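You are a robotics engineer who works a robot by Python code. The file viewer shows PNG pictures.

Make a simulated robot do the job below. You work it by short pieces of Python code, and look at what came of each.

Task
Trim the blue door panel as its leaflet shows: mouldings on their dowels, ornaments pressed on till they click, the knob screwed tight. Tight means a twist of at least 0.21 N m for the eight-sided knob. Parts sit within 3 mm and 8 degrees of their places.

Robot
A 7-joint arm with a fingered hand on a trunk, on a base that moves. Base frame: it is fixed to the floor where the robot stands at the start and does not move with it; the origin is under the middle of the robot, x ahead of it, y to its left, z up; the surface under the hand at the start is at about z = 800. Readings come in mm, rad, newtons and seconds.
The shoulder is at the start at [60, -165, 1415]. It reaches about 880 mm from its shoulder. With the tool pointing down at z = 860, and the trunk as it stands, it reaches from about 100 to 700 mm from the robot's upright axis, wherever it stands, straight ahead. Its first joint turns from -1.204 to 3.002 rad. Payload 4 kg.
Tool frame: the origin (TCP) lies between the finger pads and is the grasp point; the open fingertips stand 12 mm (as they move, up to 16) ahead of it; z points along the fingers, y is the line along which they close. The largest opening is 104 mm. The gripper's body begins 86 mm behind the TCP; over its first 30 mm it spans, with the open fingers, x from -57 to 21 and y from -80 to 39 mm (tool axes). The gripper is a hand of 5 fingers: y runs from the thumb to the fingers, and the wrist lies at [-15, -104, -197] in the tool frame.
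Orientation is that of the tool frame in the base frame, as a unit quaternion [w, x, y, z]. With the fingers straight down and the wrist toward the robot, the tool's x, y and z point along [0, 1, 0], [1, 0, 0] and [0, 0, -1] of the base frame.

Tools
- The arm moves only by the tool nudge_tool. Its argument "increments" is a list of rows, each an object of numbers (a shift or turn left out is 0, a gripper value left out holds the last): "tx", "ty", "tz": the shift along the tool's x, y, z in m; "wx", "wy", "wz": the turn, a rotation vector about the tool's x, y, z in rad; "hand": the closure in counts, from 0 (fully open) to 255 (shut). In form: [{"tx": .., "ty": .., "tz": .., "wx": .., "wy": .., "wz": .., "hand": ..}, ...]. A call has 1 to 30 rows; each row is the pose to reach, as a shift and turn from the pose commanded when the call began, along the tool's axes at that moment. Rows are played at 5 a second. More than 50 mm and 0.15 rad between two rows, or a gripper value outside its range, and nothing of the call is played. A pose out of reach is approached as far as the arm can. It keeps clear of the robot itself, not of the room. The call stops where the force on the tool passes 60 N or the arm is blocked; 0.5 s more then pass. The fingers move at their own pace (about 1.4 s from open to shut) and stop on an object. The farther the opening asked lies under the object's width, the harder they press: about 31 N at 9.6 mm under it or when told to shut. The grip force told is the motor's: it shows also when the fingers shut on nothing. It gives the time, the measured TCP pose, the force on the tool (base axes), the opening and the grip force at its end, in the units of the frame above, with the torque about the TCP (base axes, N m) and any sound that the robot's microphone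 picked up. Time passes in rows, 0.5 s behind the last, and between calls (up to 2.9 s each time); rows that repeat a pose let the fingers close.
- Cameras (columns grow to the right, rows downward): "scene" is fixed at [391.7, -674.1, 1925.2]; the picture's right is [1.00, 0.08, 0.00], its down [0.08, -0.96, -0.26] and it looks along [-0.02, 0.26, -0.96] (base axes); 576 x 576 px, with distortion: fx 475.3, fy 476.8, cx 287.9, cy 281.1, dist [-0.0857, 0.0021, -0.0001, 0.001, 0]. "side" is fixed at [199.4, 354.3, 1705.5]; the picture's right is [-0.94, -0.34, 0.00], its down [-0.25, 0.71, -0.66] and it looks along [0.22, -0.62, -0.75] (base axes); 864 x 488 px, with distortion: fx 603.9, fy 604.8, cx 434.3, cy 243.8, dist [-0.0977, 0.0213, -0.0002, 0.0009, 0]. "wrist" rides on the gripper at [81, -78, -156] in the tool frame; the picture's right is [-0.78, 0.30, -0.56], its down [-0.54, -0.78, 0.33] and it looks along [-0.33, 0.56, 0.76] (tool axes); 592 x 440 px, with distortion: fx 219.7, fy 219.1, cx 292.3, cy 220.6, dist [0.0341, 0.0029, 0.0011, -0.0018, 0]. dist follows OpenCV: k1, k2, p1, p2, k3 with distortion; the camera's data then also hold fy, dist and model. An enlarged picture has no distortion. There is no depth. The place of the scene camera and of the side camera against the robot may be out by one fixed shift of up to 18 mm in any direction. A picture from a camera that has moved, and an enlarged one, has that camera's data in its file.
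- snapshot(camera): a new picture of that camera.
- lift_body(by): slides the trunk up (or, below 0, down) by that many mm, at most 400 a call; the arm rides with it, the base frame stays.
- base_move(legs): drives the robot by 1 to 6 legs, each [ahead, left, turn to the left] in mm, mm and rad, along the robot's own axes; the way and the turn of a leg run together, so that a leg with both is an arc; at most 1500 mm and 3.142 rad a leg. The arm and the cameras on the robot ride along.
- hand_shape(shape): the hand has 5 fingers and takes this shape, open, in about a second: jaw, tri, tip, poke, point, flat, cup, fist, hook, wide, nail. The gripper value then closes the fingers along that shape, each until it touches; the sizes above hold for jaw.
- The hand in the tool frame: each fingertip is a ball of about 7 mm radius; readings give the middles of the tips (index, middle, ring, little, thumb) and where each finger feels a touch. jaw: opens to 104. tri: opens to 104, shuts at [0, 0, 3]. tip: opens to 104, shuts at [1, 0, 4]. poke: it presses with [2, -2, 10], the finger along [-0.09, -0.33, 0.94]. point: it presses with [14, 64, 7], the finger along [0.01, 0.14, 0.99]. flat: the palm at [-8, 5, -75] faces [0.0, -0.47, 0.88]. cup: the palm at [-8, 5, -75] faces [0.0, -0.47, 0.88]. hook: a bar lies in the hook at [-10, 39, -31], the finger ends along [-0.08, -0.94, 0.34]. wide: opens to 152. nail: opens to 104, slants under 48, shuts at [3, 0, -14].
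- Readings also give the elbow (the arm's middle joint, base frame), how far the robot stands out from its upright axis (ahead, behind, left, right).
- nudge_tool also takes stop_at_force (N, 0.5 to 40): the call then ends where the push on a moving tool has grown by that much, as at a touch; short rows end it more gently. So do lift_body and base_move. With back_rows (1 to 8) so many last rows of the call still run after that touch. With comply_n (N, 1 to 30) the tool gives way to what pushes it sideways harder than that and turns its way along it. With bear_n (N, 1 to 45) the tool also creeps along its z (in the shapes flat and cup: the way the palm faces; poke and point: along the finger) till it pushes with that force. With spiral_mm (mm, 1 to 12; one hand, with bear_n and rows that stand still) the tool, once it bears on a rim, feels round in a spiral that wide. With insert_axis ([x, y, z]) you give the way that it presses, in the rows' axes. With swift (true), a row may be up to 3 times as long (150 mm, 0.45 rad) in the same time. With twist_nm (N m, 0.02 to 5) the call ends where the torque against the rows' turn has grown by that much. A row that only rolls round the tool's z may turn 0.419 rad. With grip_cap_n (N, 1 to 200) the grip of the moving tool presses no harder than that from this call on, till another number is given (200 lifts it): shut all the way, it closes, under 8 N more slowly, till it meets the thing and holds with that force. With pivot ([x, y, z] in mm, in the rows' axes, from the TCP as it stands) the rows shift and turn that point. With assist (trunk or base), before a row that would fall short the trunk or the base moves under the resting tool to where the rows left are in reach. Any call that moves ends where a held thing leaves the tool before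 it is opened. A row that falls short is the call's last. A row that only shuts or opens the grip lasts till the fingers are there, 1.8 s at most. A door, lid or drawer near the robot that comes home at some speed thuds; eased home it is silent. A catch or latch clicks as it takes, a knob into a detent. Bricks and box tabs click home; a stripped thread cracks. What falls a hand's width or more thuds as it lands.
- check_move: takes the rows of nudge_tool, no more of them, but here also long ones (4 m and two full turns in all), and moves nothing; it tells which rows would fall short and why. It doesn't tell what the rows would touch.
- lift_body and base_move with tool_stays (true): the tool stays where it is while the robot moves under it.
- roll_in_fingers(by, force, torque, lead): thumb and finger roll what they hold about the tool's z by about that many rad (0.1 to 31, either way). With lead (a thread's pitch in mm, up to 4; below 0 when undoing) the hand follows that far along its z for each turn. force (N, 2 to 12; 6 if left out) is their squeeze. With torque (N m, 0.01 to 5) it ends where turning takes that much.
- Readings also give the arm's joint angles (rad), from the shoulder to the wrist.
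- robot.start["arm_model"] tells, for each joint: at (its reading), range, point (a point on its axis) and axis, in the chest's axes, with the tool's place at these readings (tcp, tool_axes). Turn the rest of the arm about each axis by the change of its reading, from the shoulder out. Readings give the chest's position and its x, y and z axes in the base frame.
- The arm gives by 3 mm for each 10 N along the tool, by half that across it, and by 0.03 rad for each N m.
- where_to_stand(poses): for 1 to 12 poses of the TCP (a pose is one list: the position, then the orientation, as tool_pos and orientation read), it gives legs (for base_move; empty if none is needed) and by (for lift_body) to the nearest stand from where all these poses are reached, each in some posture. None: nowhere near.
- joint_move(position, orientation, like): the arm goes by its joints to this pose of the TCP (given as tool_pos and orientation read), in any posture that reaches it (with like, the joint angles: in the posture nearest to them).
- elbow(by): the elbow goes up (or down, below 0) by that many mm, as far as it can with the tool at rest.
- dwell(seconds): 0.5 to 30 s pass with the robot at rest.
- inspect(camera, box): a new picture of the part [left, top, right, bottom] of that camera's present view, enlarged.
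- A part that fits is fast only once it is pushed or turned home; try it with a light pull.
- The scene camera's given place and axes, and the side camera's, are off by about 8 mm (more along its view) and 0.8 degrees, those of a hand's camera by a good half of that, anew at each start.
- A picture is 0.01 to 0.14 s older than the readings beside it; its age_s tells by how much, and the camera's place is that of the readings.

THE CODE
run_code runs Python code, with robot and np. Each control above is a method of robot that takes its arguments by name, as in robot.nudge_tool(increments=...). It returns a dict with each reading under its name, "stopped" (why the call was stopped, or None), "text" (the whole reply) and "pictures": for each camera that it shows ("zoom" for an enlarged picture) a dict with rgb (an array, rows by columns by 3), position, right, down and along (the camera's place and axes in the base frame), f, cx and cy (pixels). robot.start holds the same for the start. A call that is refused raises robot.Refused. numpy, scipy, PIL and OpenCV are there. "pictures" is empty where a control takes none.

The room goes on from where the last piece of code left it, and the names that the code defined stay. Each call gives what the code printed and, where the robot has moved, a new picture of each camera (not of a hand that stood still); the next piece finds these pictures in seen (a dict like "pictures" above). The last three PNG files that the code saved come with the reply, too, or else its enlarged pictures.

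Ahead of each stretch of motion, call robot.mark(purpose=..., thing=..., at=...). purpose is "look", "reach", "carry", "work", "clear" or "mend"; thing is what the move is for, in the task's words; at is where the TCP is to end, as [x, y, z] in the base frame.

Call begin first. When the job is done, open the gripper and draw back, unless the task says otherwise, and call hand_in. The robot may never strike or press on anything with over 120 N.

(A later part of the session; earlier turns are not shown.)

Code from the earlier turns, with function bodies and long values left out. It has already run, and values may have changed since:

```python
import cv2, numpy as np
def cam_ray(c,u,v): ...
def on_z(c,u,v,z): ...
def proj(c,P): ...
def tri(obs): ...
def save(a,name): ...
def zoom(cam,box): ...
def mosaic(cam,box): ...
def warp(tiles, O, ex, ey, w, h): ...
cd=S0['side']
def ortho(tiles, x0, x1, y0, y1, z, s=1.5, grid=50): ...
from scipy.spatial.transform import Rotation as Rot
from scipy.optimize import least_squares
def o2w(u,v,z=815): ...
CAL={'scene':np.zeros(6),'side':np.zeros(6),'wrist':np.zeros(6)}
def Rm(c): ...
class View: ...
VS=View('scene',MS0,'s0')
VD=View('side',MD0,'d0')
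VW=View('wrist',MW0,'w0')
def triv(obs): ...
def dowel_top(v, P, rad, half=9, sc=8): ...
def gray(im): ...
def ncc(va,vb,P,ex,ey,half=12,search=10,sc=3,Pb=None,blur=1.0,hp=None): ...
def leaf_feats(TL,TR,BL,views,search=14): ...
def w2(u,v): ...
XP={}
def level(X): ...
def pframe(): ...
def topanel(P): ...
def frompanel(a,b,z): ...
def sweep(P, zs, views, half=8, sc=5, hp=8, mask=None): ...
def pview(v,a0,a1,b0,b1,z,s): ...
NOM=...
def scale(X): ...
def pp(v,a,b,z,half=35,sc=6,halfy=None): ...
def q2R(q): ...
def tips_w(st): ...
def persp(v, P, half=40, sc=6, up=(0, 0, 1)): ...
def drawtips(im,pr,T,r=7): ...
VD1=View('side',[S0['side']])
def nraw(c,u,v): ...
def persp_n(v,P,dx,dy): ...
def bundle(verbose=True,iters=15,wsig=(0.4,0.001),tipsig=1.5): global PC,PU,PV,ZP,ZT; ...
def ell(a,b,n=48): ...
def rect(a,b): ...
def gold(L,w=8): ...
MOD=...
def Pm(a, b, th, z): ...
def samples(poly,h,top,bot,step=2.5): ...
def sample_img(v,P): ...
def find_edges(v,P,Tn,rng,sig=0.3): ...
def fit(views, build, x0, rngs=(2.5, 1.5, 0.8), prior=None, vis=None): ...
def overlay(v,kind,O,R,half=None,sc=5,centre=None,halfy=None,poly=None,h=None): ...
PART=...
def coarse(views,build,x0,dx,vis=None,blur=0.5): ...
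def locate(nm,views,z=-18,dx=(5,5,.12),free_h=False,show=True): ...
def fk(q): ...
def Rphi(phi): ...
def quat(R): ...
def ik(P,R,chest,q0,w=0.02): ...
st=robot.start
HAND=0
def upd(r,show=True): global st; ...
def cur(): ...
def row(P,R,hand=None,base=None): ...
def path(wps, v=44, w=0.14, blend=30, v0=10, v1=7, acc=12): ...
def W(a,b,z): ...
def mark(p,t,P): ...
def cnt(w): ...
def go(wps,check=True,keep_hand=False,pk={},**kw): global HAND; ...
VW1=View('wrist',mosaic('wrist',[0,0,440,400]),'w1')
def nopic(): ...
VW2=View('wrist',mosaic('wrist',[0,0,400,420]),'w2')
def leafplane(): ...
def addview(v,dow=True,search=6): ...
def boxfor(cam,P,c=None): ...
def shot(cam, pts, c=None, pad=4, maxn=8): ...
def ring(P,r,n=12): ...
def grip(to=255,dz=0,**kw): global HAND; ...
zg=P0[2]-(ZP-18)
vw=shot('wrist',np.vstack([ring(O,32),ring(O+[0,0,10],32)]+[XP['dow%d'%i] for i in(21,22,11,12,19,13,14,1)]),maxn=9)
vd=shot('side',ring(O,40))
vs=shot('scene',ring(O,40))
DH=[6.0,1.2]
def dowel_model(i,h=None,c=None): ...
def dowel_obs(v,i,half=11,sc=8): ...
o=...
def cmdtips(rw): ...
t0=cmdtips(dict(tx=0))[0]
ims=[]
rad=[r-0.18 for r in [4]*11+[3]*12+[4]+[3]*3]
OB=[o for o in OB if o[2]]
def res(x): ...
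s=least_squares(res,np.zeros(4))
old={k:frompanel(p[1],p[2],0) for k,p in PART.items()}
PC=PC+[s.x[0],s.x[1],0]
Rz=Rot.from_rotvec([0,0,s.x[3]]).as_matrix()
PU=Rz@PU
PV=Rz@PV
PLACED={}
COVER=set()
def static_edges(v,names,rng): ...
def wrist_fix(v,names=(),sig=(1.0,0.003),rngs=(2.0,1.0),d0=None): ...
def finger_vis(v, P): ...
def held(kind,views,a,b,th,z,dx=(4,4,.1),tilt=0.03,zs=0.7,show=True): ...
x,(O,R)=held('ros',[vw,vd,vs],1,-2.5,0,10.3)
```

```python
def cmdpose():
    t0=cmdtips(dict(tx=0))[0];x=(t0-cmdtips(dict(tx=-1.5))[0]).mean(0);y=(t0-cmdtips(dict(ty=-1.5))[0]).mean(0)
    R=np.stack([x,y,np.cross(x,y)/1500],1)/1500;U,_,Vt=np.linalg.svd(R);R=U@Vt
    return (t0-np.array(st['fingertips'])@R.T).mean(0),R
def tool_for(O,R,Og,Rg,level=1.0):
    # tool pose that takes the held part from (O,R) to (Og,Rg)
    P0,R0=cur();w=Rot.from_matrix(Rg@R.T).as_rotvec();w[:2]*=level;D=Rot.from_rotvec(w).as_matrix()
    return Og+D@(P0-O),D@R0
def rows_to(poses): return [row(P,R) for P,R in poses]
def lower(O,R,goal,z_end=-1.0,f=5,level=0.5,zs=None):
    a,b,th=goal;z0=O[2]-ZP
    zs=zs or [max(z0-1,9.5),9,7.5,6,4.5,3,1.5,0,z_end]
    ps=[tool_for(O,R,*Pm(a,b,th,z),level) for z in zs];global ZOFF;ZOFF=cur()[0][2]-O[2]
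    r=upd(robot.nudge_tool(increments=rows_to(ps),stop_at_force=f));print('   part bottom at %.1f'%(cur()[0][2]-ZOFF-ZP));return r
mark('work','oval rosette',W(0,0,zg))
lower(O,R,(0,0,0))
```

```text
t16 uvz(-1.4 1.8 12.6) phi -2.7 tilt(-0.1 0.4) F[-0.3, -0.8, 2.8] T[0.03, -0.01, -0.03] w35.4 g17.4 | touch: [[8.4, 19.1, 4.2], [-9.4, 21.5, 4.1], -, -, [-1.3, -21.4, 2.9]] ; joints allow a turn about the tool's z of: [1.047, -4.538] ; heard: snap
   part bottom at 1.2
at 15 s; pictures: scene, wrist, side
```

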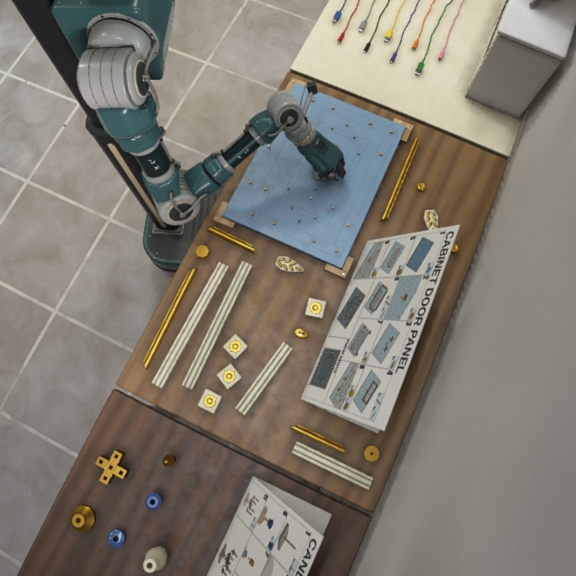

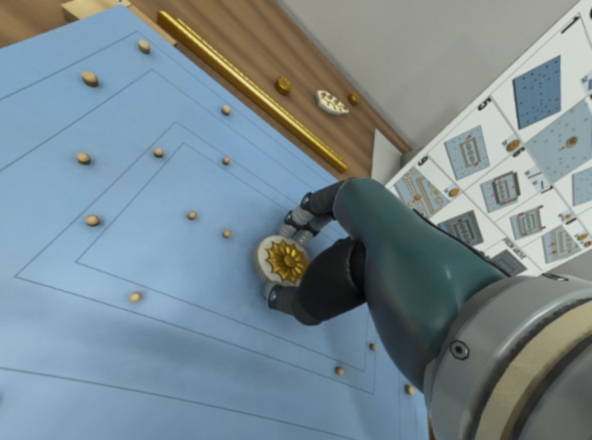

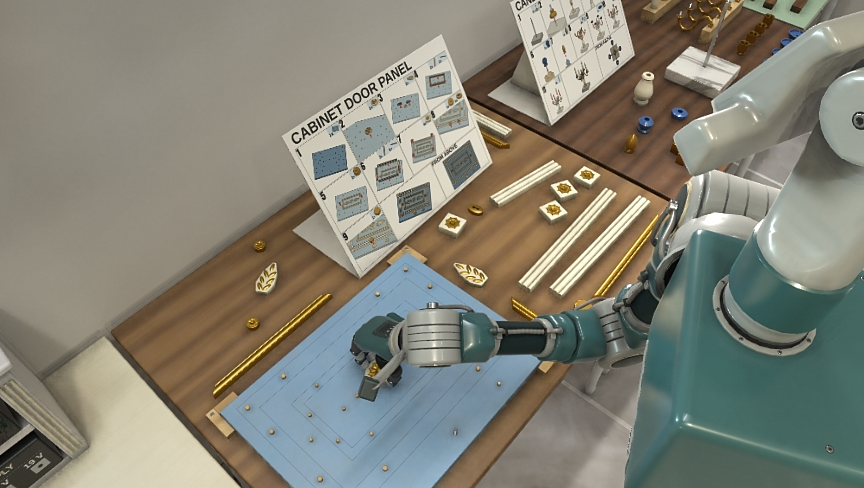

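```python
def look(kind,a,b,th,z,names=(),pic=True,nd=7,fixed=True,**kw):
    O,R=Pm(a,b,th,z);pl,h=MOD[kind][:2];S=samples(pl*[1+5/abs(pl[:,0]).max(),1+5/abs(pl[:,1]).max()],h,1,1,step=6);pts=O+S[:,:3]@R.T
    c=robot.snapshot(camera='wrist')['pictures']['wrist'];v0=View('wrist',[c]);t=v0.tiles()[0]
    cand=[i for i in range(27) if i not in COVER];Pd=np.array([W(*NOM[i],3) for i in cand]);q=proj(t,Pd)
    ok=finger_vis(v0,Pd)&((Pd-t['position'])@t['along']>50)&(q[:,0]>15)&(q[:,0]<575)&(q[:,1]>15)&(q[:,1]<425)&(np.linalg.norm(Pd-O,axis=1)>15)
    Pd=Pd[ok];Pd=Pd[np.argsort(np.linalg.norm(Pd-t['position'],axis=1))[:nd]]
    ex=[ring(p,7,4) for p in Pd]
    for nm in names:
        k2=PART[nm][0];O2,R2=Pm(*PART[nm][1:],0 if nm in PLACED else -18);S2=samples(*MOD[k2][:2],1,0,step=8);P2=O2+S2[:,:3]@R2.T;ex.append(P2[finger_vis(v0,P2)&(np.linalg.norm(P2-O,axis=1)<170)])
    vw=shot('wrist',np.vstack([pts[finger_vis(v0,pts)]]+ex),c,maxn=14);wrist_fix(vw,names,sig=(1.5,0.003));V=[vw]
    if fixed: V+=[x for x in(shot('side',pts,maxn=4),shot('scene',pts,maxn=4)) if x]
    x,(O,R)=held(kind,V,a,b,th,z,**kw);global LASTV;LASTV=V
    if pic:
        L=abs(pl).max()
        if L<40: save(np.hstack([overlay(v,kind,O,R,half=L+10,sc=150/(L+10)) for v in V]),'q.png')
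        else: save(np.vstack([np.hstack([overlay(v,kind,O,R,half=25,sc=5,centre=O+R[:,0]*(L-10)*e+[0,0,5]) for v in V]) for e in(-1,1)]),'q.png')
    else: nopic()
    return O,R
def press(f=12,n=2,**kw):
    r=upd(robot.nudge_tool(increments=[dict(tz=0)]*n,bear_n=f,**kw));print('   part bottom at %.1f'%(cur()[0][2]-ZOFF-ZP));return r
def pull(f=4,up=5):
    r=upd(robot.nudge_tool(increments=[dict(tz=-z/1000) for z in np.arange(1,up+.1,1)],stop_at_force=f));print('   part bottom at %.1f'%(cur()[0][2]-ZOFF-ZP));return r
press(12)
O,R=look('ros',0,0,0,0)
```

```text
t16 uvz(-1.7 1.7 12.2) phi -2.7 tilt(-0.3 0.2) F[-1.4, -1.5, 12.5] T[0.11, 0.28, 0.05] w35.9 g17.6 | mean force: [-0.84, -0.19, 8.67] ; touch: [[8.0, 20.9, 3.9], [-9.2, 22.2, 4.1], -, -, [-0.4, -24.7, 5.8]] ; joints allow a turn about the tool's z of: [1.047, -4.538]
   part bottom at 0.8
wrist fix: dowels [11, 13, 14, 15, 19, 21, 22] edges 0 med 0.21 [ 1.23 -0.1  -1.18  0.86  0.28 -1.47]
held uv [0.11 0.11] th 1.50 z -0.08 tilt [-0.55  0.24] (76, 0.1) sd [0.18 0.18 0.88 0.27 0.63 0.58]
at 16 s; pictures: scene, wrist, side, q.png
```

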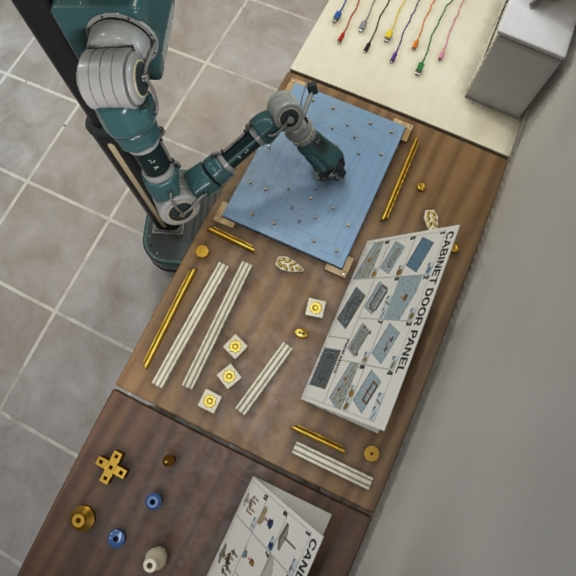

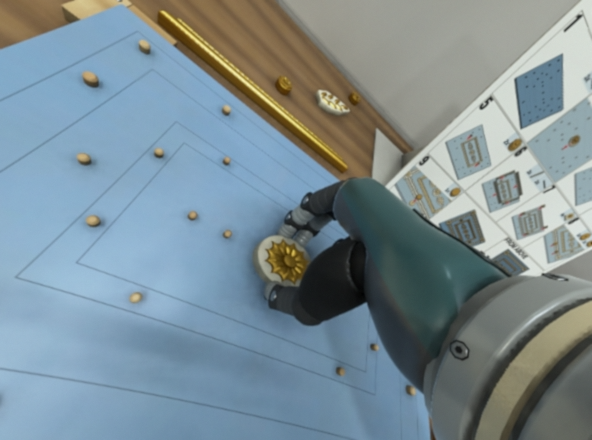

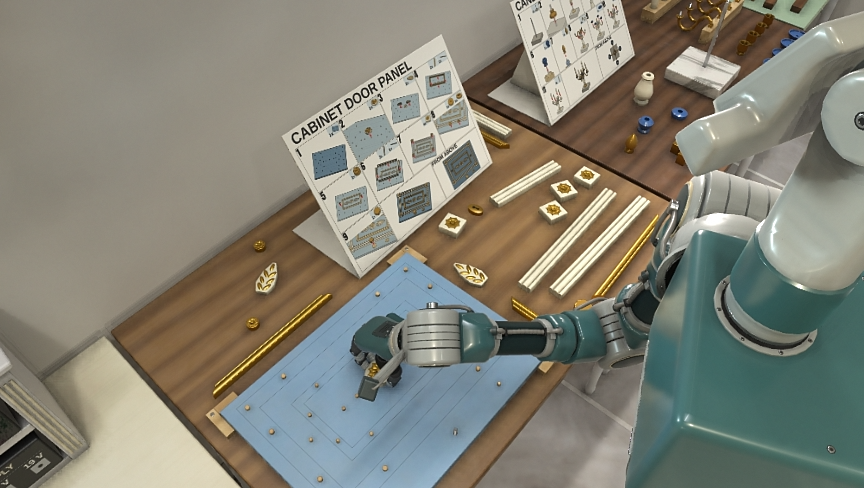

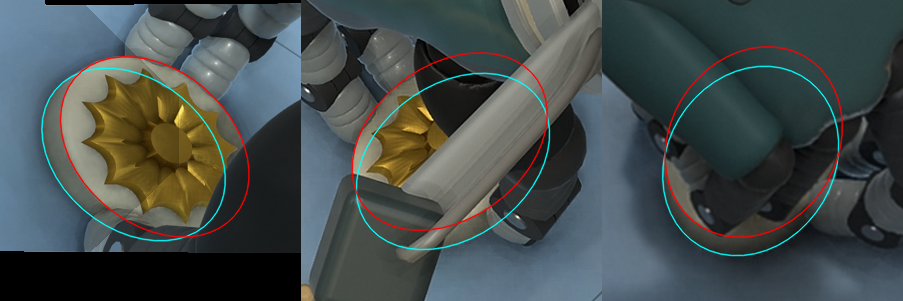

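```python
def pull(extra=1.2):
    d=max(0,st['wrist_force'][2])*0.3+extra
    r=upd(robot.nudge_tool(increments=[dict(tz=-d*.6/1000),dict(tz=-d/1000),dict(tz=-d/1000)]));print('   part bottom at %.1f'%(cur()[0][2]-ZOFF-ZP));return r
pull()
```

```text
t17 uvz(-1.2 1.8 12.3) phi -2.5 tilt(-0.3 0.0) F[0.0, 0.7, 1.4] T[0.05, 0.07, 0.03] w35.3 g18.0 | touch: [[8.3, 20.2, 3.2], [-8.9, 21.2, 3.7], -, -, [0.2, -22.0, 3.6]] ; joints allow a turn about the tool's z of: [1.047, -4.538]
   part bottom at 0.9
at 17 s; pictures: scene, wrist, side
```

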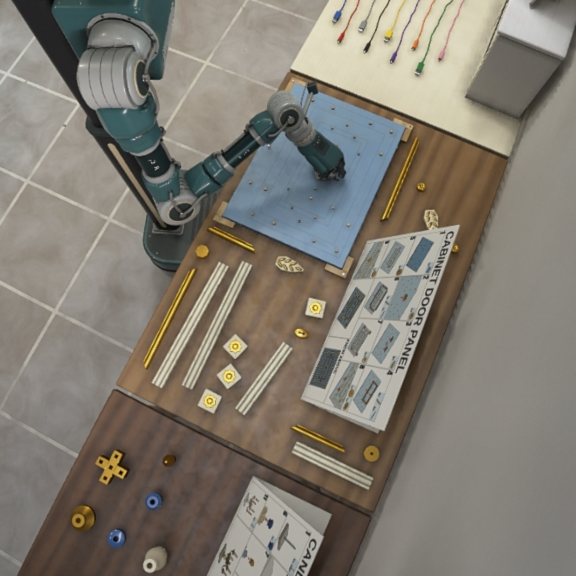

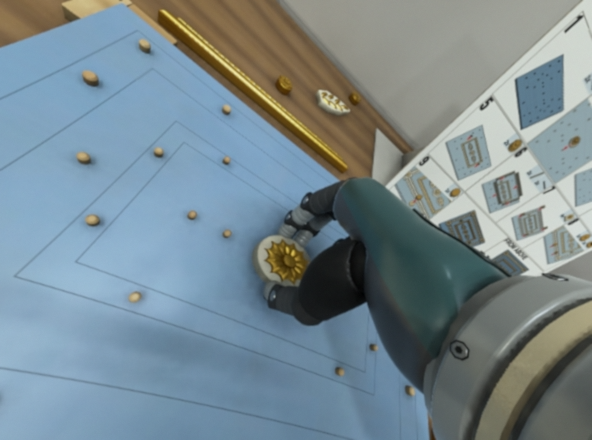

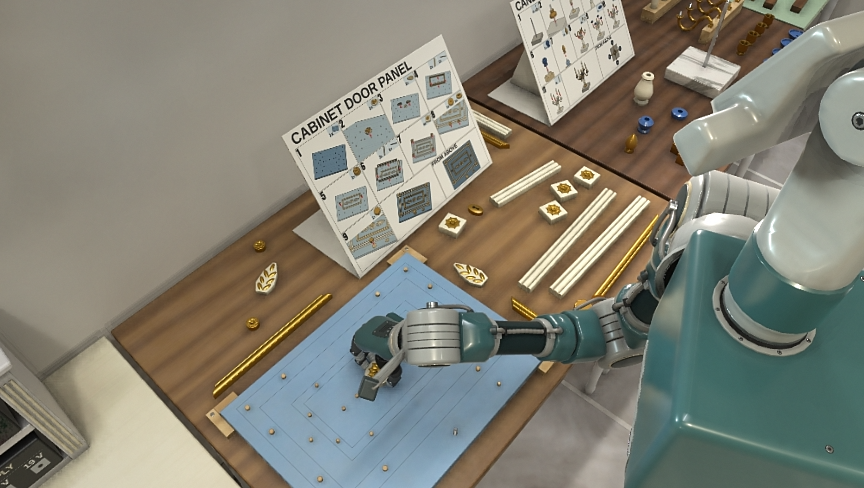

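```python
def pull(target=3.0):
    d=(st['wrist_force'][2]+target)*0.45
    r=upd(robot.nudge_tool(increments=[dict(tz=-d*.7/1000),dict(tz=-d/1000)]));print('   part bottom at %.1f'%(cur()[0][2]-ZOFF-ZP));return r
pull()
Pc,Rc=cmdpose();print(Pc-cur()[0],Rot.from_matrix(Rc@cur()[1].T).as_rotvec()*1000)
```

```text
t17 uvz(-1.3 1.9 12.6) phi -2.5 tilt(-0.1 0.1) F[-1.3, 0.1, -2.0] T[-0.02, -0.03, 0.06] w35.3 g17.4 | touch: [[8.2, 20.1, 4.0], [-8.6, 21.3, 3.9], -, -, [-0.5, -22.4, 2.4]] ; joints allow a turn about the tool's z of: [0.873, -4.538]
   part bottom at 1.2
[-0.83  0.53  0.03] [-1.53 -4.68 -2.44]
at 17 s; pictures: scene, wrist, side
```

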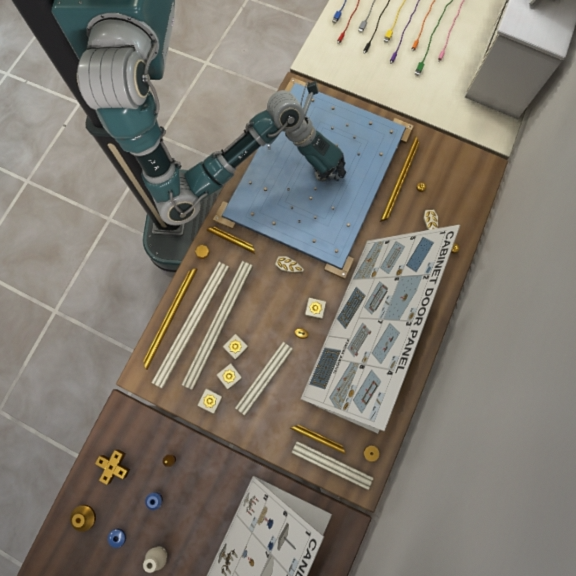

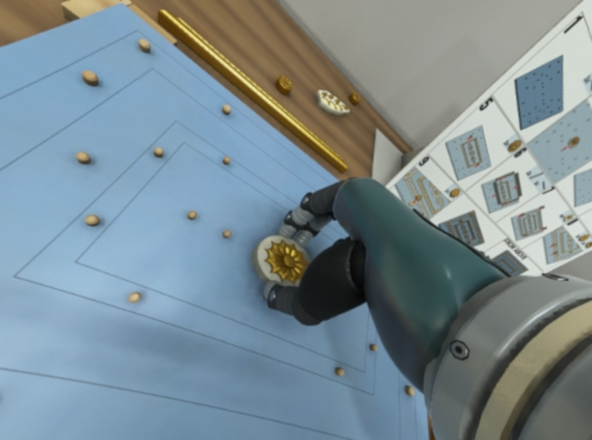

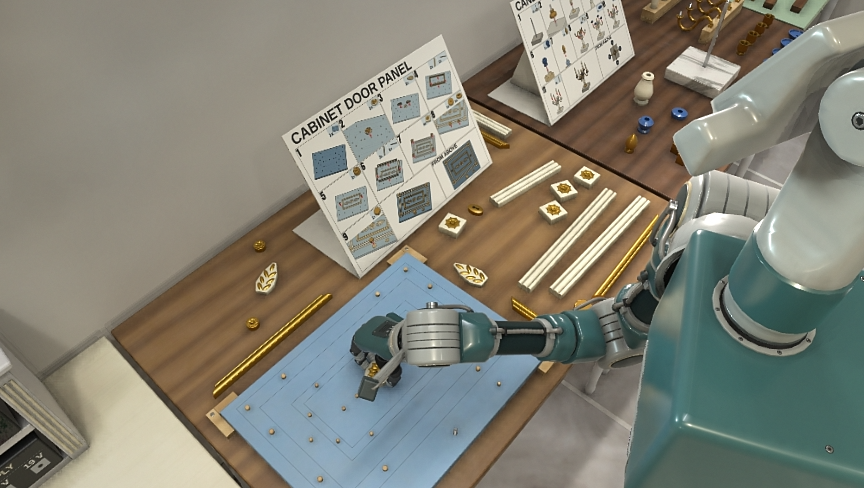

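```python
PART['ros']=['ros',0,0,0];PLACED['ros']=1;COVER.add(23)
HE=[VW,VW1,VW2,vw,LASTV[0]]
def go(wps,check=True,keep_hand=False,pk={},pre=[],**kw):
    global HAND
    ps=pre+path(wps,**pk)
    while ps:
        part,ps=ps[:30],ps[30:];base=(cur()[0],cmdpose()[1]);Dm=base[1]@cur()[1].T
        rows=[row(P,R,None if keep_hand else h,base) for P,R,h in part]
        if check:
            c=robot.check_move(increments=rows)
            if 'every row is in reach' not in c['text']: print('CHECK:',c['text']);raise RuntimeError('check')
        r=upd(robot.nudge_tool(increments=rows,**kw))
        if not keep_hand: HAND=part[-1][2]
        if r['stopped']: break
    return r
def release(w):
    global HAND
    r=upd(robot.nudge_tool(increments=[dict(hand=cnt(w))]),False);HAND=cnt(w);print('open',st['width'],st['wrist_force'])
def grasp_pose(nm,phi,off=0,z=-5.6,dy=0.6):
    k,a,b,th=PART[nm];R=Rphi(phi);return W(a+off*np.cos(th),b+off*np.sin(th),z)+R[:,1]*dy,R
G,R=grasp_pose('leafA',np.degrees(PART['leafA'][3])-180,off=-4,dy=1.2)
mark('clear','oval rosette',cur()[0]+[0,0,35])
release(54)
P0,R0=cur();mark('reach','leaf ornament',G)
go([(P0+[0,0,42],R0,cnt(54)),(G+[0,0,55],R,cnt(42)),(G,R,cnt(42))],pk=dict(blend=25))
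```

```text
open 53.9 [0.5, 0.4, 0.4]
t22 uvz(262.5 21.1 -6.2) phi -86.8 tilt(0.2 -0.2) F[0.5, -0.4, 0.2] T[-0.01, 0.02, 0.01] w42.7 g0.0 | joints allow a turn about the tool's z of: [2.618, -5.411]
at 23 s; pictures: scene, wrist, side
```

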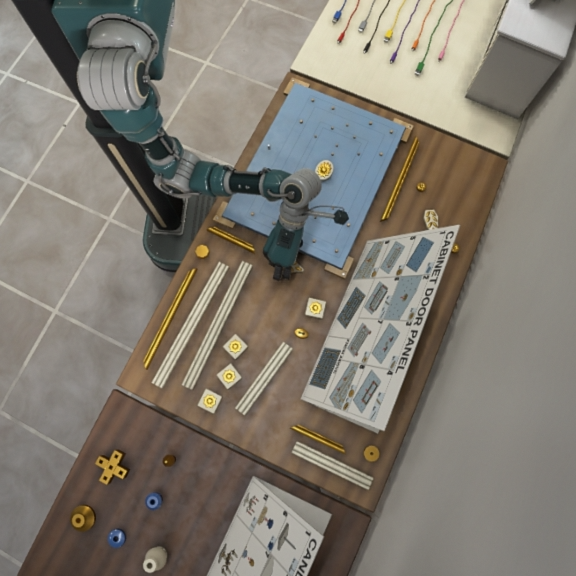

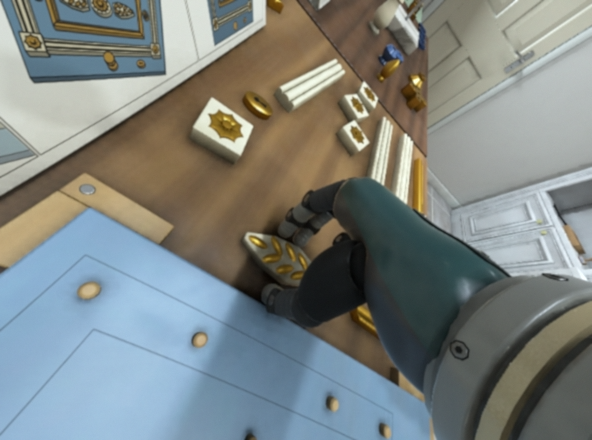

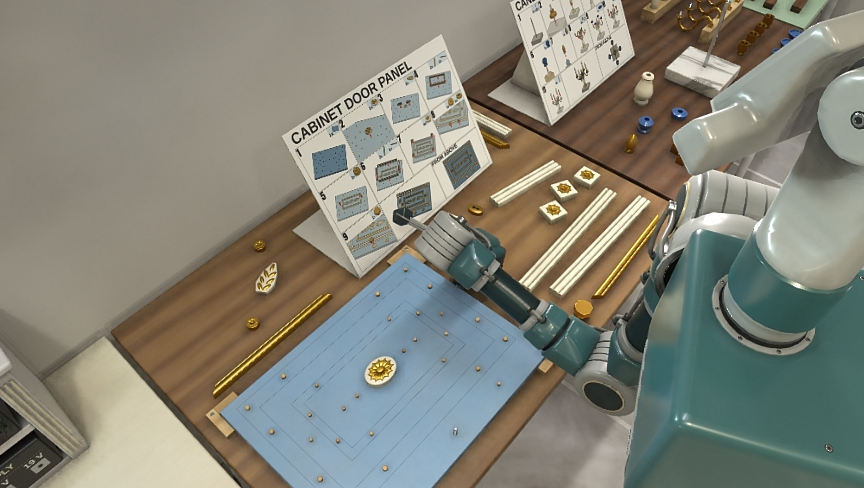

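```python
r=robot.snapshot(camera='wrist');print(r['text'])
def fixed_views(pts,maxn=4): return [x for x in(shot('side',pts,maxn=maxn),shot('scene',pts,maxn=maxn)) if x]
def outline(nm,z=None,grow=6):
    k=PART[nm][0];O,R=Pm(*PART[nm][1:],(0 if nm in PLACED else -18) if z is None else z);pl,h=MOD[k][:2];S=samples(pl*[1+grow/abs(pl[:,0]).max(),1+grow/abs(pl[:,1]).max()],h,1,1,step=6);return O+S[:,:3]@R.T
def verify(nm):
    V=fixed_views(outline(nm));k,a,b,th=PART[nm];x,_=held(k,V,a,b,th,0,dx=(2,2,.05),zs=2);return V
verify('ros')
def toolfix(names,extra_dowels=True):
    c=robot.snapshot(camera='wrist')['pictures']['wrist'];v0=View('wrist',[c]);t=v0.tiles()[0];P0,R0=cur()
    pts=[outline(n,grow=3) for n in names];pts=[p[finger_vis(v0,p)&(np.linalg.norm(p-P0,axis=1)<200)] for p in pts]
    Pd=np.array([W(*NOM[i],3) for i in range(27) if i not in COVER]);Pd=Pd[finger_vis(v0,Pd)&(np.linalg.norm(Pd-t['position'],axis=1)<260)]
    v=shot('wrist',np.vstack(pts+[ring(p,7,4) for p in Pd[:6]]),c,maxn=14);wrist_fix(v,names,sig=(2,0.003),rngs=(3,2,1));HE.append(v)
    p1,R1=v.pose();p0,Rn=v.pose(d=np.zeros(6));Pt=p1+R1@Rn.T@(P0-p0);print('true tcp',topanel(Pt)-[0,0,ZP],'minus reading',topanel(Pt)-topanel(P0));return Pt,v
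Pt,v=toolfix(['leafA','b1','key'])
im,pr=persp(v,Pt,40,6);drawtips(im,pr,tips_w(st)[[0,1,4]]+Pt-cur()[0]);save(np.hstack([im,overlay(v,'leaf',*Pm(*PART['leafA'][1:],-18),half=40,sc=6)]),'q.png')
print(topanel(G))
```

```text
taken
held uv [0.08 0.1 ] th 0.26 z -0.00 tilt [-0.11  0.08] (123, 0.09) sd [0.07 0.09 0.45 0.1  0.44 0.33]
wrist fix: dowels [3, 6, 7, 8] edges 168 med 0.28 [-0.43 -1.   -1.62  1.46  4.6  -1.66]
true tcp [262.74  21.95  -4.36] minus reading [0.22 0.83 1.88]
[265.21  22.36 813.13]
at 23 s; pictures: q.png
```

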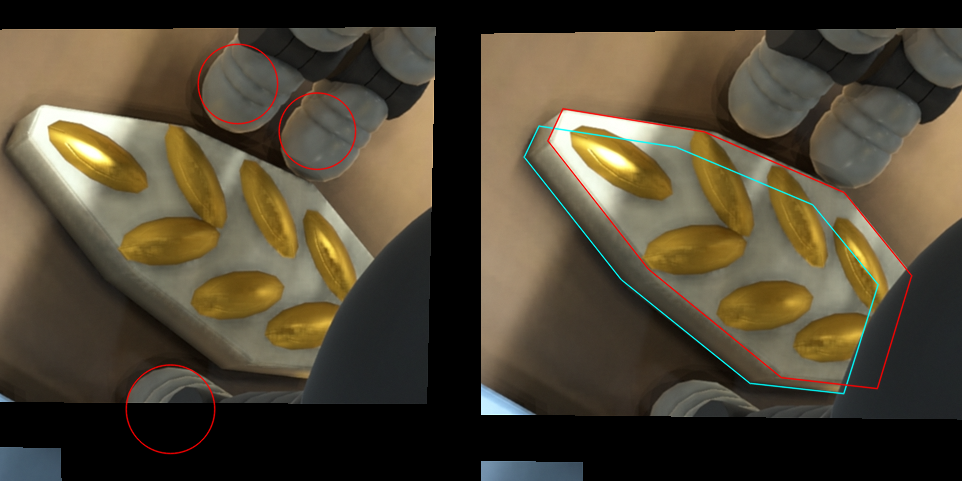

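```python
def leafpoly(p): L,wt,x1,w1,x2,w2,wb=p;return np.array([[L,-wt],[L,wt],[x1,w1],[x2,w2],[-L,wb],[-L,-wb],[x2,-w2],[x1,-w1]])
def samples(poly,h,top,bot,step=2.5):
    out=[]
    for i in range(len(poly)):
        p,q=poly[i],poly[(i+1)%len(poly)];L=np.linalg.norm(q-p);t=(q-p)/L
        n=(max(1,int(L/step)) if L<60 else int(L/5)) if FIXN is None else FIXN
        for k in range(n):
            m=p+(q-p)*(k+.5)/n
            if FIXN is None and L>8 and min(np.linalg.norm(m-p),np.linalg.norm(m-q))<1.2: continue
            if top: out.append([*m,h,*t,0,1])
            if bot: out.append([*m,0,*t,0,0])
    return np.array(out)
FIXN=6
for nm,V in(('leafA',[VS,VD,VW,VW2]),('leafB',[VD,VW])):
    k,a,b,th=PART[nm]
    x,q,sd=fit(V,lambda x:(leafpoly(x[4:]),x[3],1,1,*Pm(*x[:3],-18)),[a,b,th,9.6,34.9,3,12,13,-16.5,17.9,11.1],rngs=(1.5,1,.7));print(x,q)
    if nm=='leafA': LEAF=leafpoly(x[4:]);MOD['leaf']=(LEAF,x[3],1,1)
FIXN=None
locate('leafA',[VS,VD,VW]);locate('leafB',[VD,VW])
def handeye(views):
    # true camera = (reading pose + g) * mount
    tp=[v.pose() for v in views]
    def res(x):
        r=[]
        for v,(p,R) in zip(views,tp):
            p2,R2=v.pose(cal=x[:6],d=np.zeros(6));r+=[(p2+x[6:9]-p)/0.7,Rot.from_matrix(R2@R.T).as_rotvec()/0.002]
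        return np.concatenate(r+[[x[8]/0.2],x[6:8]/2])
    s=least_squares(res,np.r_[CAL['wrist'],0,0,0],x_scale=[1,1,1,.003,.003,.003,1,1,1]);print('mount',s.x*[1,1,1,1e3,1e3,1e3,1,1,1]);print((s.fun[:-3].reshape(-1,6)*[.7,.7,.7,2,2,2]).round(1));return s.x
hx=handeye(HE);nopic()
```

```text
[263.87  26.01   1.63   9.7   34.92   3.08  10.65  13.84 -15.76  17.91  10.94] (250, 0.1)
[  8.12 304.63   0.52   9.57  34.91   3.13  10.96  13.84 -15.48  18.02  10.88] (134, 0.07)
leafA [263.84  26.14] 93.23 h 9.7 (290, 0.09) [0.03 0.05]
leafB [  8.21 304.58] 29.52 h 9.7 (189, 0.09) [0.06 0.05]
mount [ 3.91  0.33 -0.46 -5.42  3.41 -9.9   0.1  -0.87 -0.  ]
[[-0.6  0.2  1.2 -1.2 -1.2  1.1]
 [-0.3 -0.4  0.7  0.4 -1.  -0.9]
 [-0.   0.6  0.6 -0.7  0.9  0.7]
 [ 1.4 -0.7 -1.2 -1.2  0.9  0.6]
 [ 0.   0.5 -0.8 -0.1 -0.4 -1.2]
 [-0.4 -0.1 -0.5  1.2 -3.9 -0.2]]
at 23 s; pictures: none, as the robot has not moved
```

```python
def set_mount(m):
    tp=[v.pose() for v in HE];CAL['wrist']=np.array(m)
    for v,(p,R) in zip(HE,tp): v.d=np.r_[v.R0.T@(p-v.p0),Rot.from_matrix(v.R0.T@R).as_rotvec()]-CAL['wrist']
set_mount(hx[:6])
c,lex,ley,e=leafplane();nrm_=np.cross(lex,ley)
if lex@PU<0: lex=-lex
if ley[2]>0: ley=-ley
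p,r=VD1.ray(nraw(cd,460,164));Cf=p+r*((c-p)@nrm_)/(r@nrm_)
ims=[]
for v in(VW2,VD):
    im=v.patch(Cf,52,15,lex,ley,halfy=38);ims.append(im)
save(ims[0],'q.png');save(ims[1][330:700],'q2.png')
```

```text
at 23 s; pictures: q.png, q2.png
```

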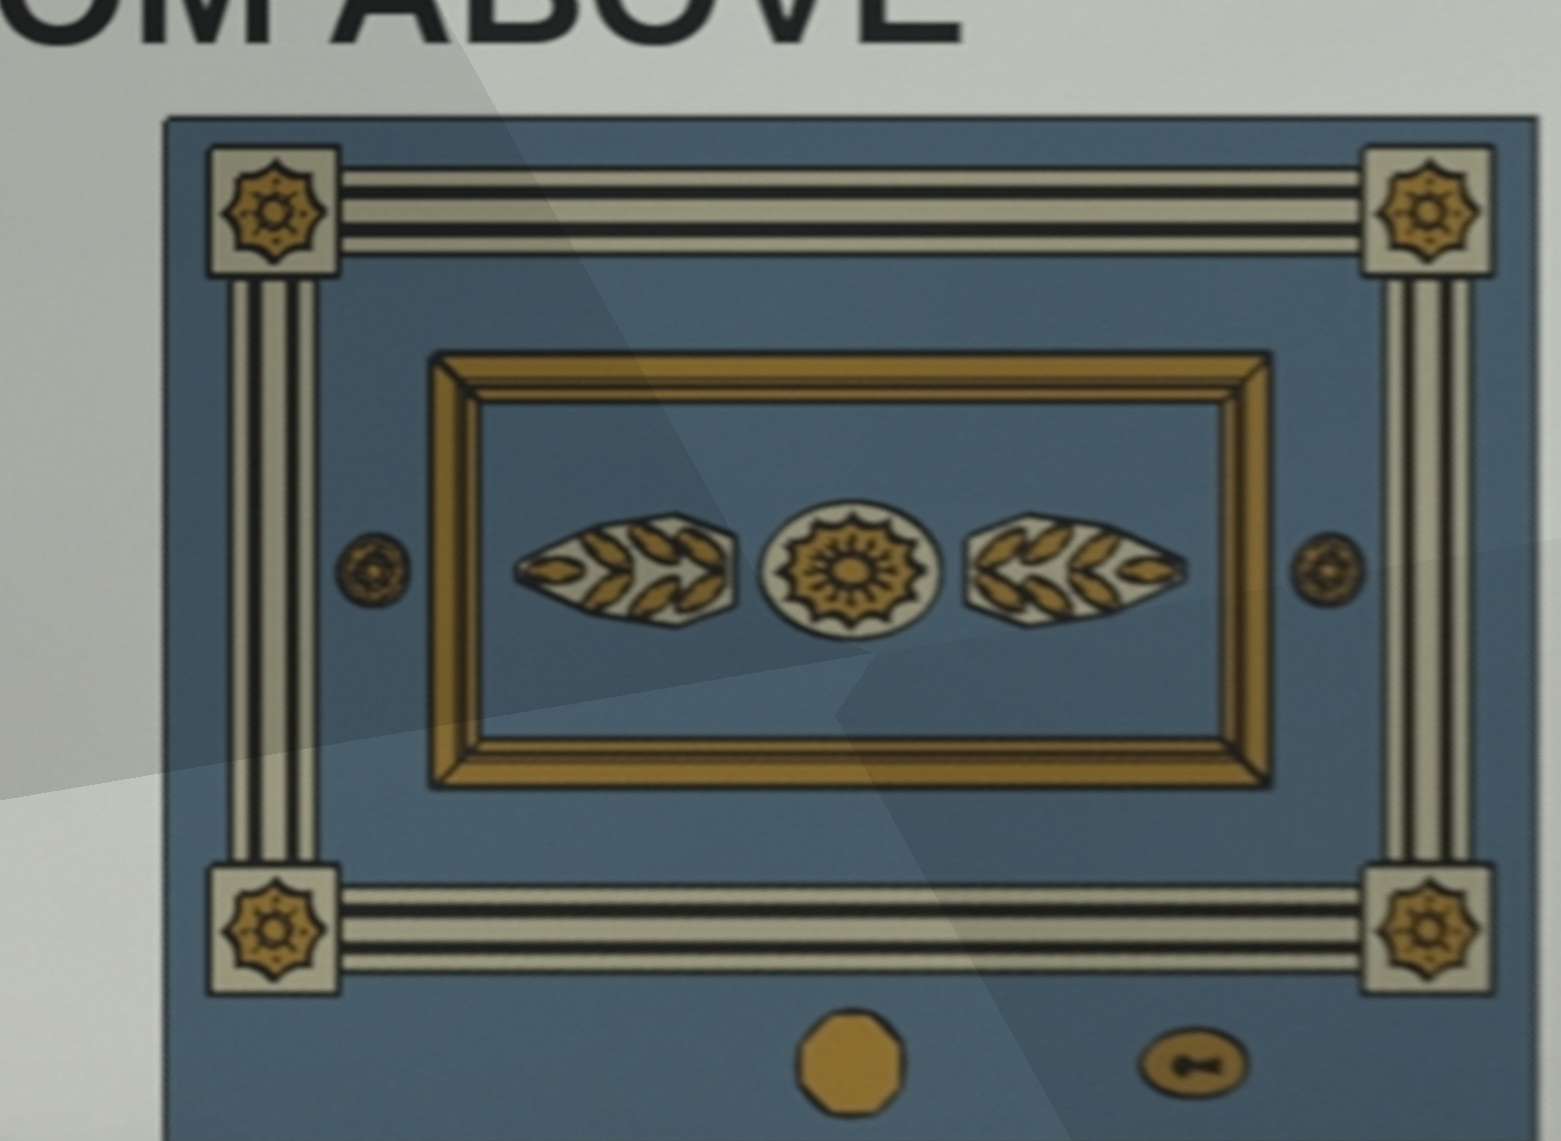

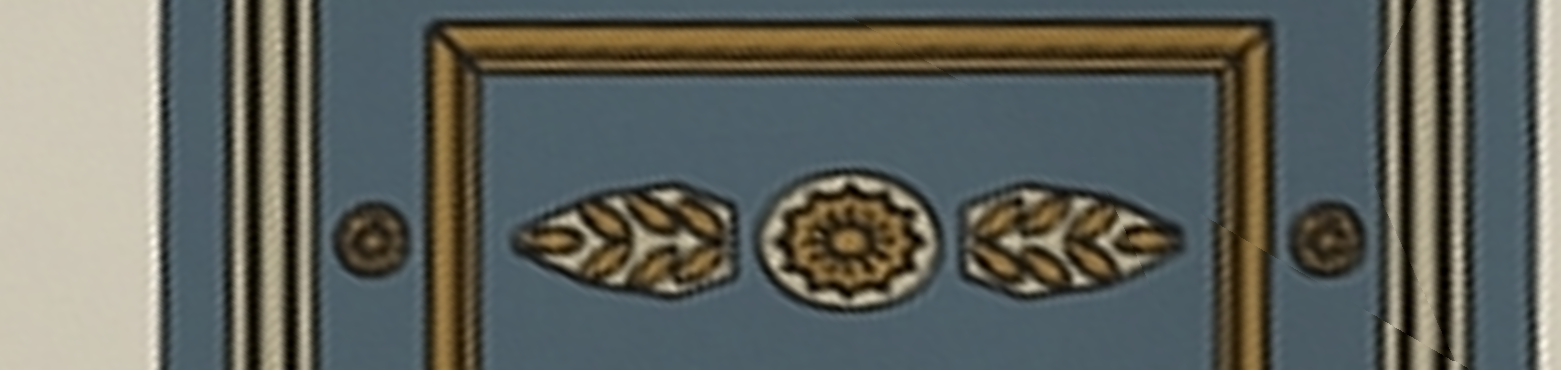

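```python
def grip(w,shift=(0,0,0),**kw):
    # shift in base frame, then close to opening w
    global HAND
    P0,R0=cur();rows=[]
    if np.linalg.norm(shift)>0.3: rows.append(row(P0+shift,R0,HAND))
    else: shift=np.zeros(3)
    rows.append(row(P0+shift,R0,cnt(w)))
    r=upd(robot.nudge_tool(increments=rows,**kw));HAND=cnt(w);return r
def inhand(nm):
    global INH
    P0,R0=cur();O,R=Pm(*PART[nm][1:],-18);INH=(R0.T@(O-P0),R0.T@R);print('in hand',INH[0])
def tool_at(a,b,th,z):
    O,R=Pm(a,b,th,z);Rt=R@INH[1].T;f=np.degrees(np.arctan2(-Rt[:,1]@PU,Rt[:,1]@PV));Rt=Rphi(f);return O-Rt@INH[0],Rt
def part_now():
    P0,R0=cur();O=P0+R0@INH[0];R=R0@INH[1];a,b,z=topanel(O);return a,b,np.arctan2(R[:,0]@PV,R[:,0]@PU),z-ZP
def carry(nm,goal,thing,up=50,hz=12,via=[],over=34):
    P0,R0=cur();G,R=tool_at(*goal,hz);mark('carry',thing,tool_at(*goal,0)[0])
    return go([(P0+[0,0,up],R0)]+via+[(G+[0,0,over-hz],R),(G,R)],keep_hand=True,pk=dict(blend=25))
grip(18,shift=PU*2.0+[0,0,0.5])
assert st['gripper_force']>8
inhand('leafA');carry('leafA',(-72,0,np.pi),'leaf ornament')
O,R=look('leaf',*part_now(),names=['ros'])
```

```text
t24 uvz(264.1 21.3 -4.3) phi -86.8 tilt(0.1 -0.1) F[1.3, 0.0, 0.0] T[-0.01, 0.0, -0.02] w26.2 g30.5 | touch: [[6.9, 16.3, 2.8], [-10.5, 17.8, 3.0], -, -, [-0.9, -16.8, 1.9]] ; joints allow a turn about the tool's z of: [2.618, -5.411]
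in hand [ 4.88  0.02 13.66]
t28 uvz(-62.7 0.9 23.8) phi 0.2 tilt(0.0 -0.2) F[0.1, 0.4, -0.5] T[-0.02, 0.02, 0.01] w25.1 g22.4 | touch: [[7.7, 15.7, 4.0], [-9.0, 18.5, 3.9], -, -, [-0.8, -16.0, 2.8]] ; joints allow a turn about the tool's z of: [0.698, -4.538]
wrist fix: dowels [5, 10, 13, 14, 15, 19] edges 6 med 0.38 [-0.91  1.06 -0.28  1.09  1.25  0.02]
held uv [-66.84  -0.11] th -181.62 z 11.29 tilt [ 0.72 -0.08] (110, 0.1) sd [0.19 0.15 0.4  0.32 0.62 0.73]
at 27 s; pictures: scene, wrist, side, q.png
```

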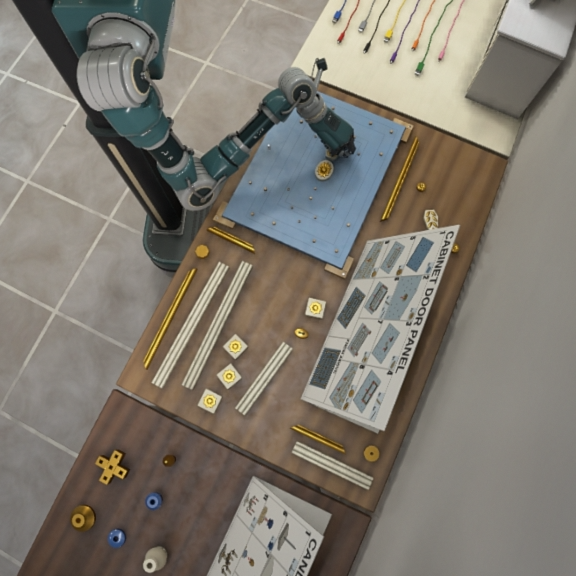

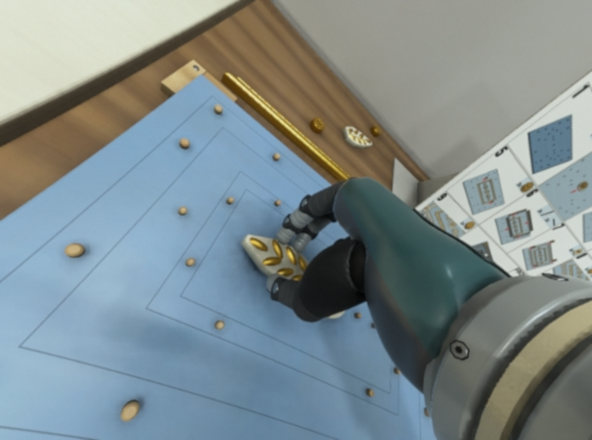

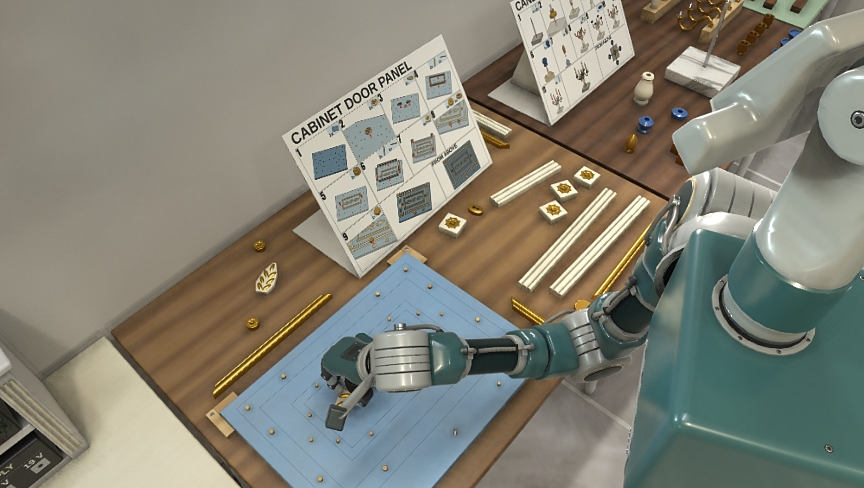

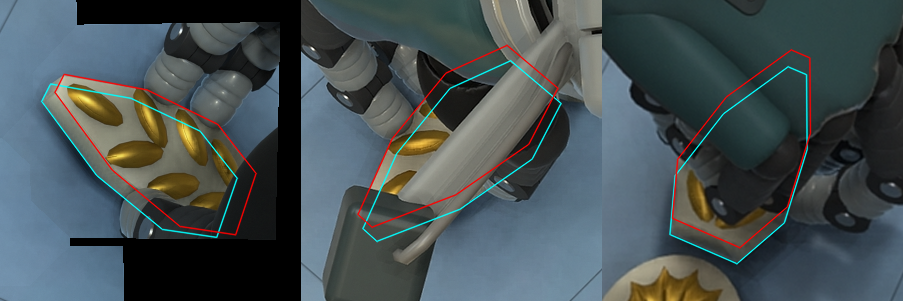

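```python
Pc,Rc=cmdpose();print(topanel(Pc)-[0,0,ZP],topanel(cur()[0])-[0,0,ZP],topanel(tool_at(-72,0,np.pi,12)[0])-[0,0,ZP],Rot.from_matrix(Rc@cur()[1].T).as_rotvec()*1000)
print(st['text'])
r=robot.snapshot(camera='wrist');print(r['pictures']['wrist']['position'],seen['wrist']['position'],st['pictures']['wrist']['position'],LASTV[0].p0)
```

```text
[-64.7    0.5   25.21] [-62.72   0.88  23.77] [-67.12  -0.02  25.66] [-0.51 -2.78 -3.17]
clock: 27.5
tool_pos: [475.1, -32.5, 842.5]
orientation: [-0.001, 0.823, 0.568, -0.001]
wrist_force: [0.1, 0.4, -0.5]
torque: [-0.02, 0.02, 0.01]
width: 25.1
gripper_force: 22.4
shape: tri
fingertips: [[8.5, 19.9, 3.7], [-8.8, 21.7, 4.4], [-25.4, -4.1, -66.2], [-37.0, -4.7, -69.9], [-0.2, -19.7, 1.7]]
touch: [[7.7, 15.7, 4.0], [-9.0, 18.5, 3.9], -, -, [-0.8, -16.0, 2.8]]
joint angles: [0.197, 0.124, -0.618, 1.951, -0.316, -1.667, 0.906]
elbow: [144.1, -196.8, 914.2]
joints allow a turn about the tool's z of: [0.698, -4.538]
trunk travel left (down, up): [-740.0, 170.0]
robot x, y, heading: [-0.1, -1.7, -0.0]
stands out: [530.0, 240.0, 240.0, 266.0]
chest position: [2.8, -1.5, 1246.0]
chest axes: [[1.0, 0.0, -0.0016], [0.0, 1.0, 0.0014], [0.0016, -0.0014, 1.0]]
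Traceback (most recent call last):
  File "code35", line 4, in <module>
    r=robot.snapshot(camera='wrist');print(r['pictures']['wrist']['position'],seen['wrist']['position'],st['pictures']['wrist']['position'],LASTV[0].p0)
                                                                                                        ~~~~~~~~~~~~~~^^^^^^^^^
KeyError: 'wrist'
at 27 s; pictures: scene, wrist, side
```

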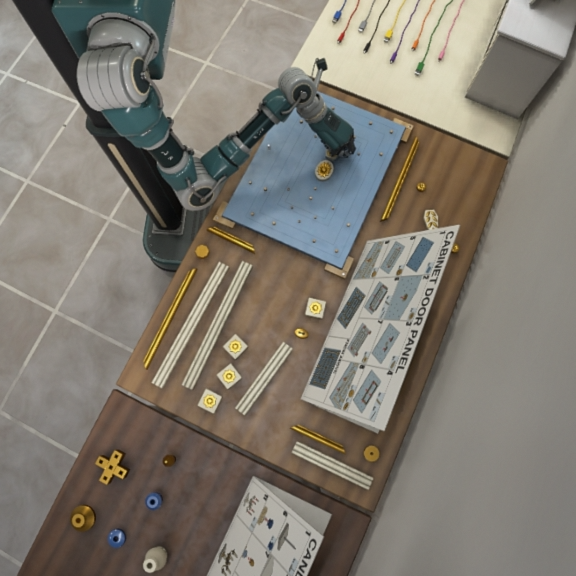

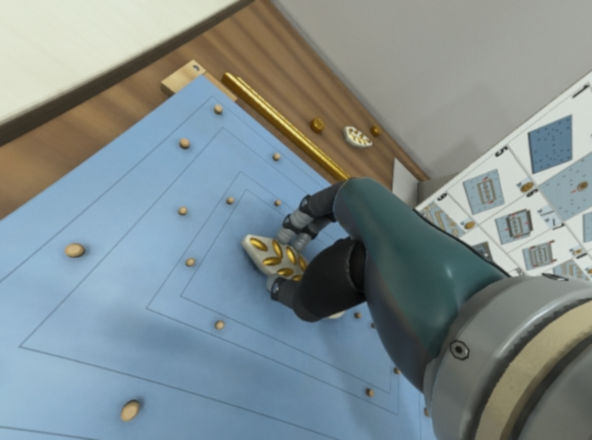

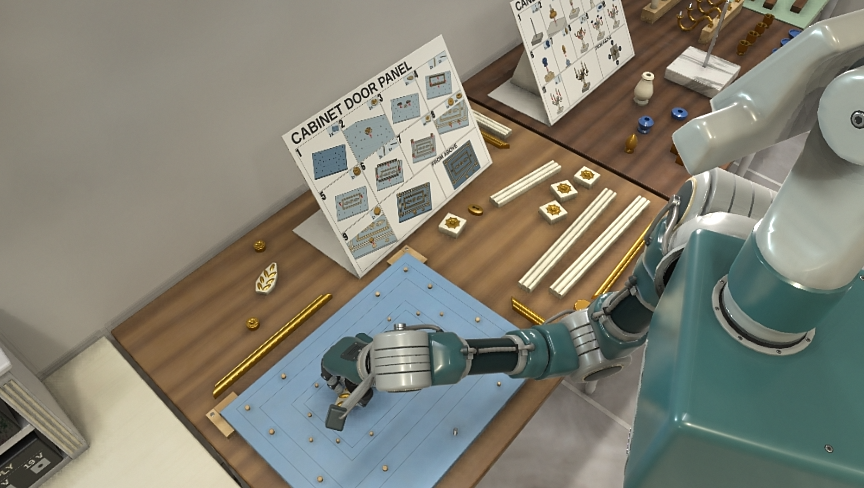

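```python
def cmdpose():
    a,b,c,d=[cmdtips(r)[0] for r in(dict(tx=1.4137),dict(tx=-1.4137),dict(ty=1.3771),dict(ty=-1.3771))]
    x=(a-b).mean(0);y=(c-d).mean(0);x/=np.linalg.norm(x);y/=np.linalg.norm(y)
    U,_,Vt=np.linalg.svd(np.stack([x,y,np.cross(x,y)],1));R=U@Vt
    return ((a+b+c+d)/4-np.array(st['fingertips'])@R.T).mean(0),R
def rows_to(poses,hand=None):
    base=cmdpose();return [row(P,R,hand,base) for P,R in poses]
def go(wps,check=True,keep_hand=False,pk={},**kw):
    global HAND
    ps=path(wps,**{'v1':4,**pk})
    if len(ps)>30 and len(ps)<34: ps=path(wps,**{'v1':6,'v':49,'w':0.148,'acc':16,**pk})
    while ps:
        part,ps=ps[:30],ps[30:];base=cmdpose()
        rows=[row(P,R,None if keep_hand else h,base) for P,R,h in part]
        if check:
            c=robot.check_move(increments=rows)
            if 'every row is in reach' not in c['text']: print('CHECK:',c['text']);raise RuntimeError('check')
        r=upd(robot.nudge_tool(increments=rows,**kw))
        if not keep_hand: HAND=part[-1][2]
        if r['stopped']: break
    return r
def grip(w,to=None,**kw):
    global HAND
    rows=[]
    if to is not None:
        base=cmdpose()
        if np.linalg.norm(to[0]-cur()[0])>0.6: rows.append(row(*to,HAND,base))
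        rows.append(row(*to,cnt(w),base))
    else: rows=[dict(hand=cnt(w))]
    r=upd(robot.nudge_tool(increments=rows,**kw));HAND=cnt(w);return r
mark('work','leaf ornament',tool_at(-72,0,np.pi,0)[0])
lower(O,R,(-72,0,np.pi),zs=[10.5,9.5,8.5,7.5,6,4.5,3,1.5,0,-1.5,-2.5],f=7)
```

```text
t30 uvz(-67.3 1.3 12.7) phi 1.7 tilt(0.2 0.4) F[-1.2, 2.0, 5.2] T[-0.01, 0.0, 0.07] w25.3 g23.3 | touch: [[8.1, 14.2, 4.2], [-9.7, 16.9, 2.5], -, -, [-0.9, -16.0, 3.8]] ; joints allow a turn about the tool's z of: [0.873, -4.538]
   part bottom at 0.2
at 30 s; pictures: scene, wrist, side
```

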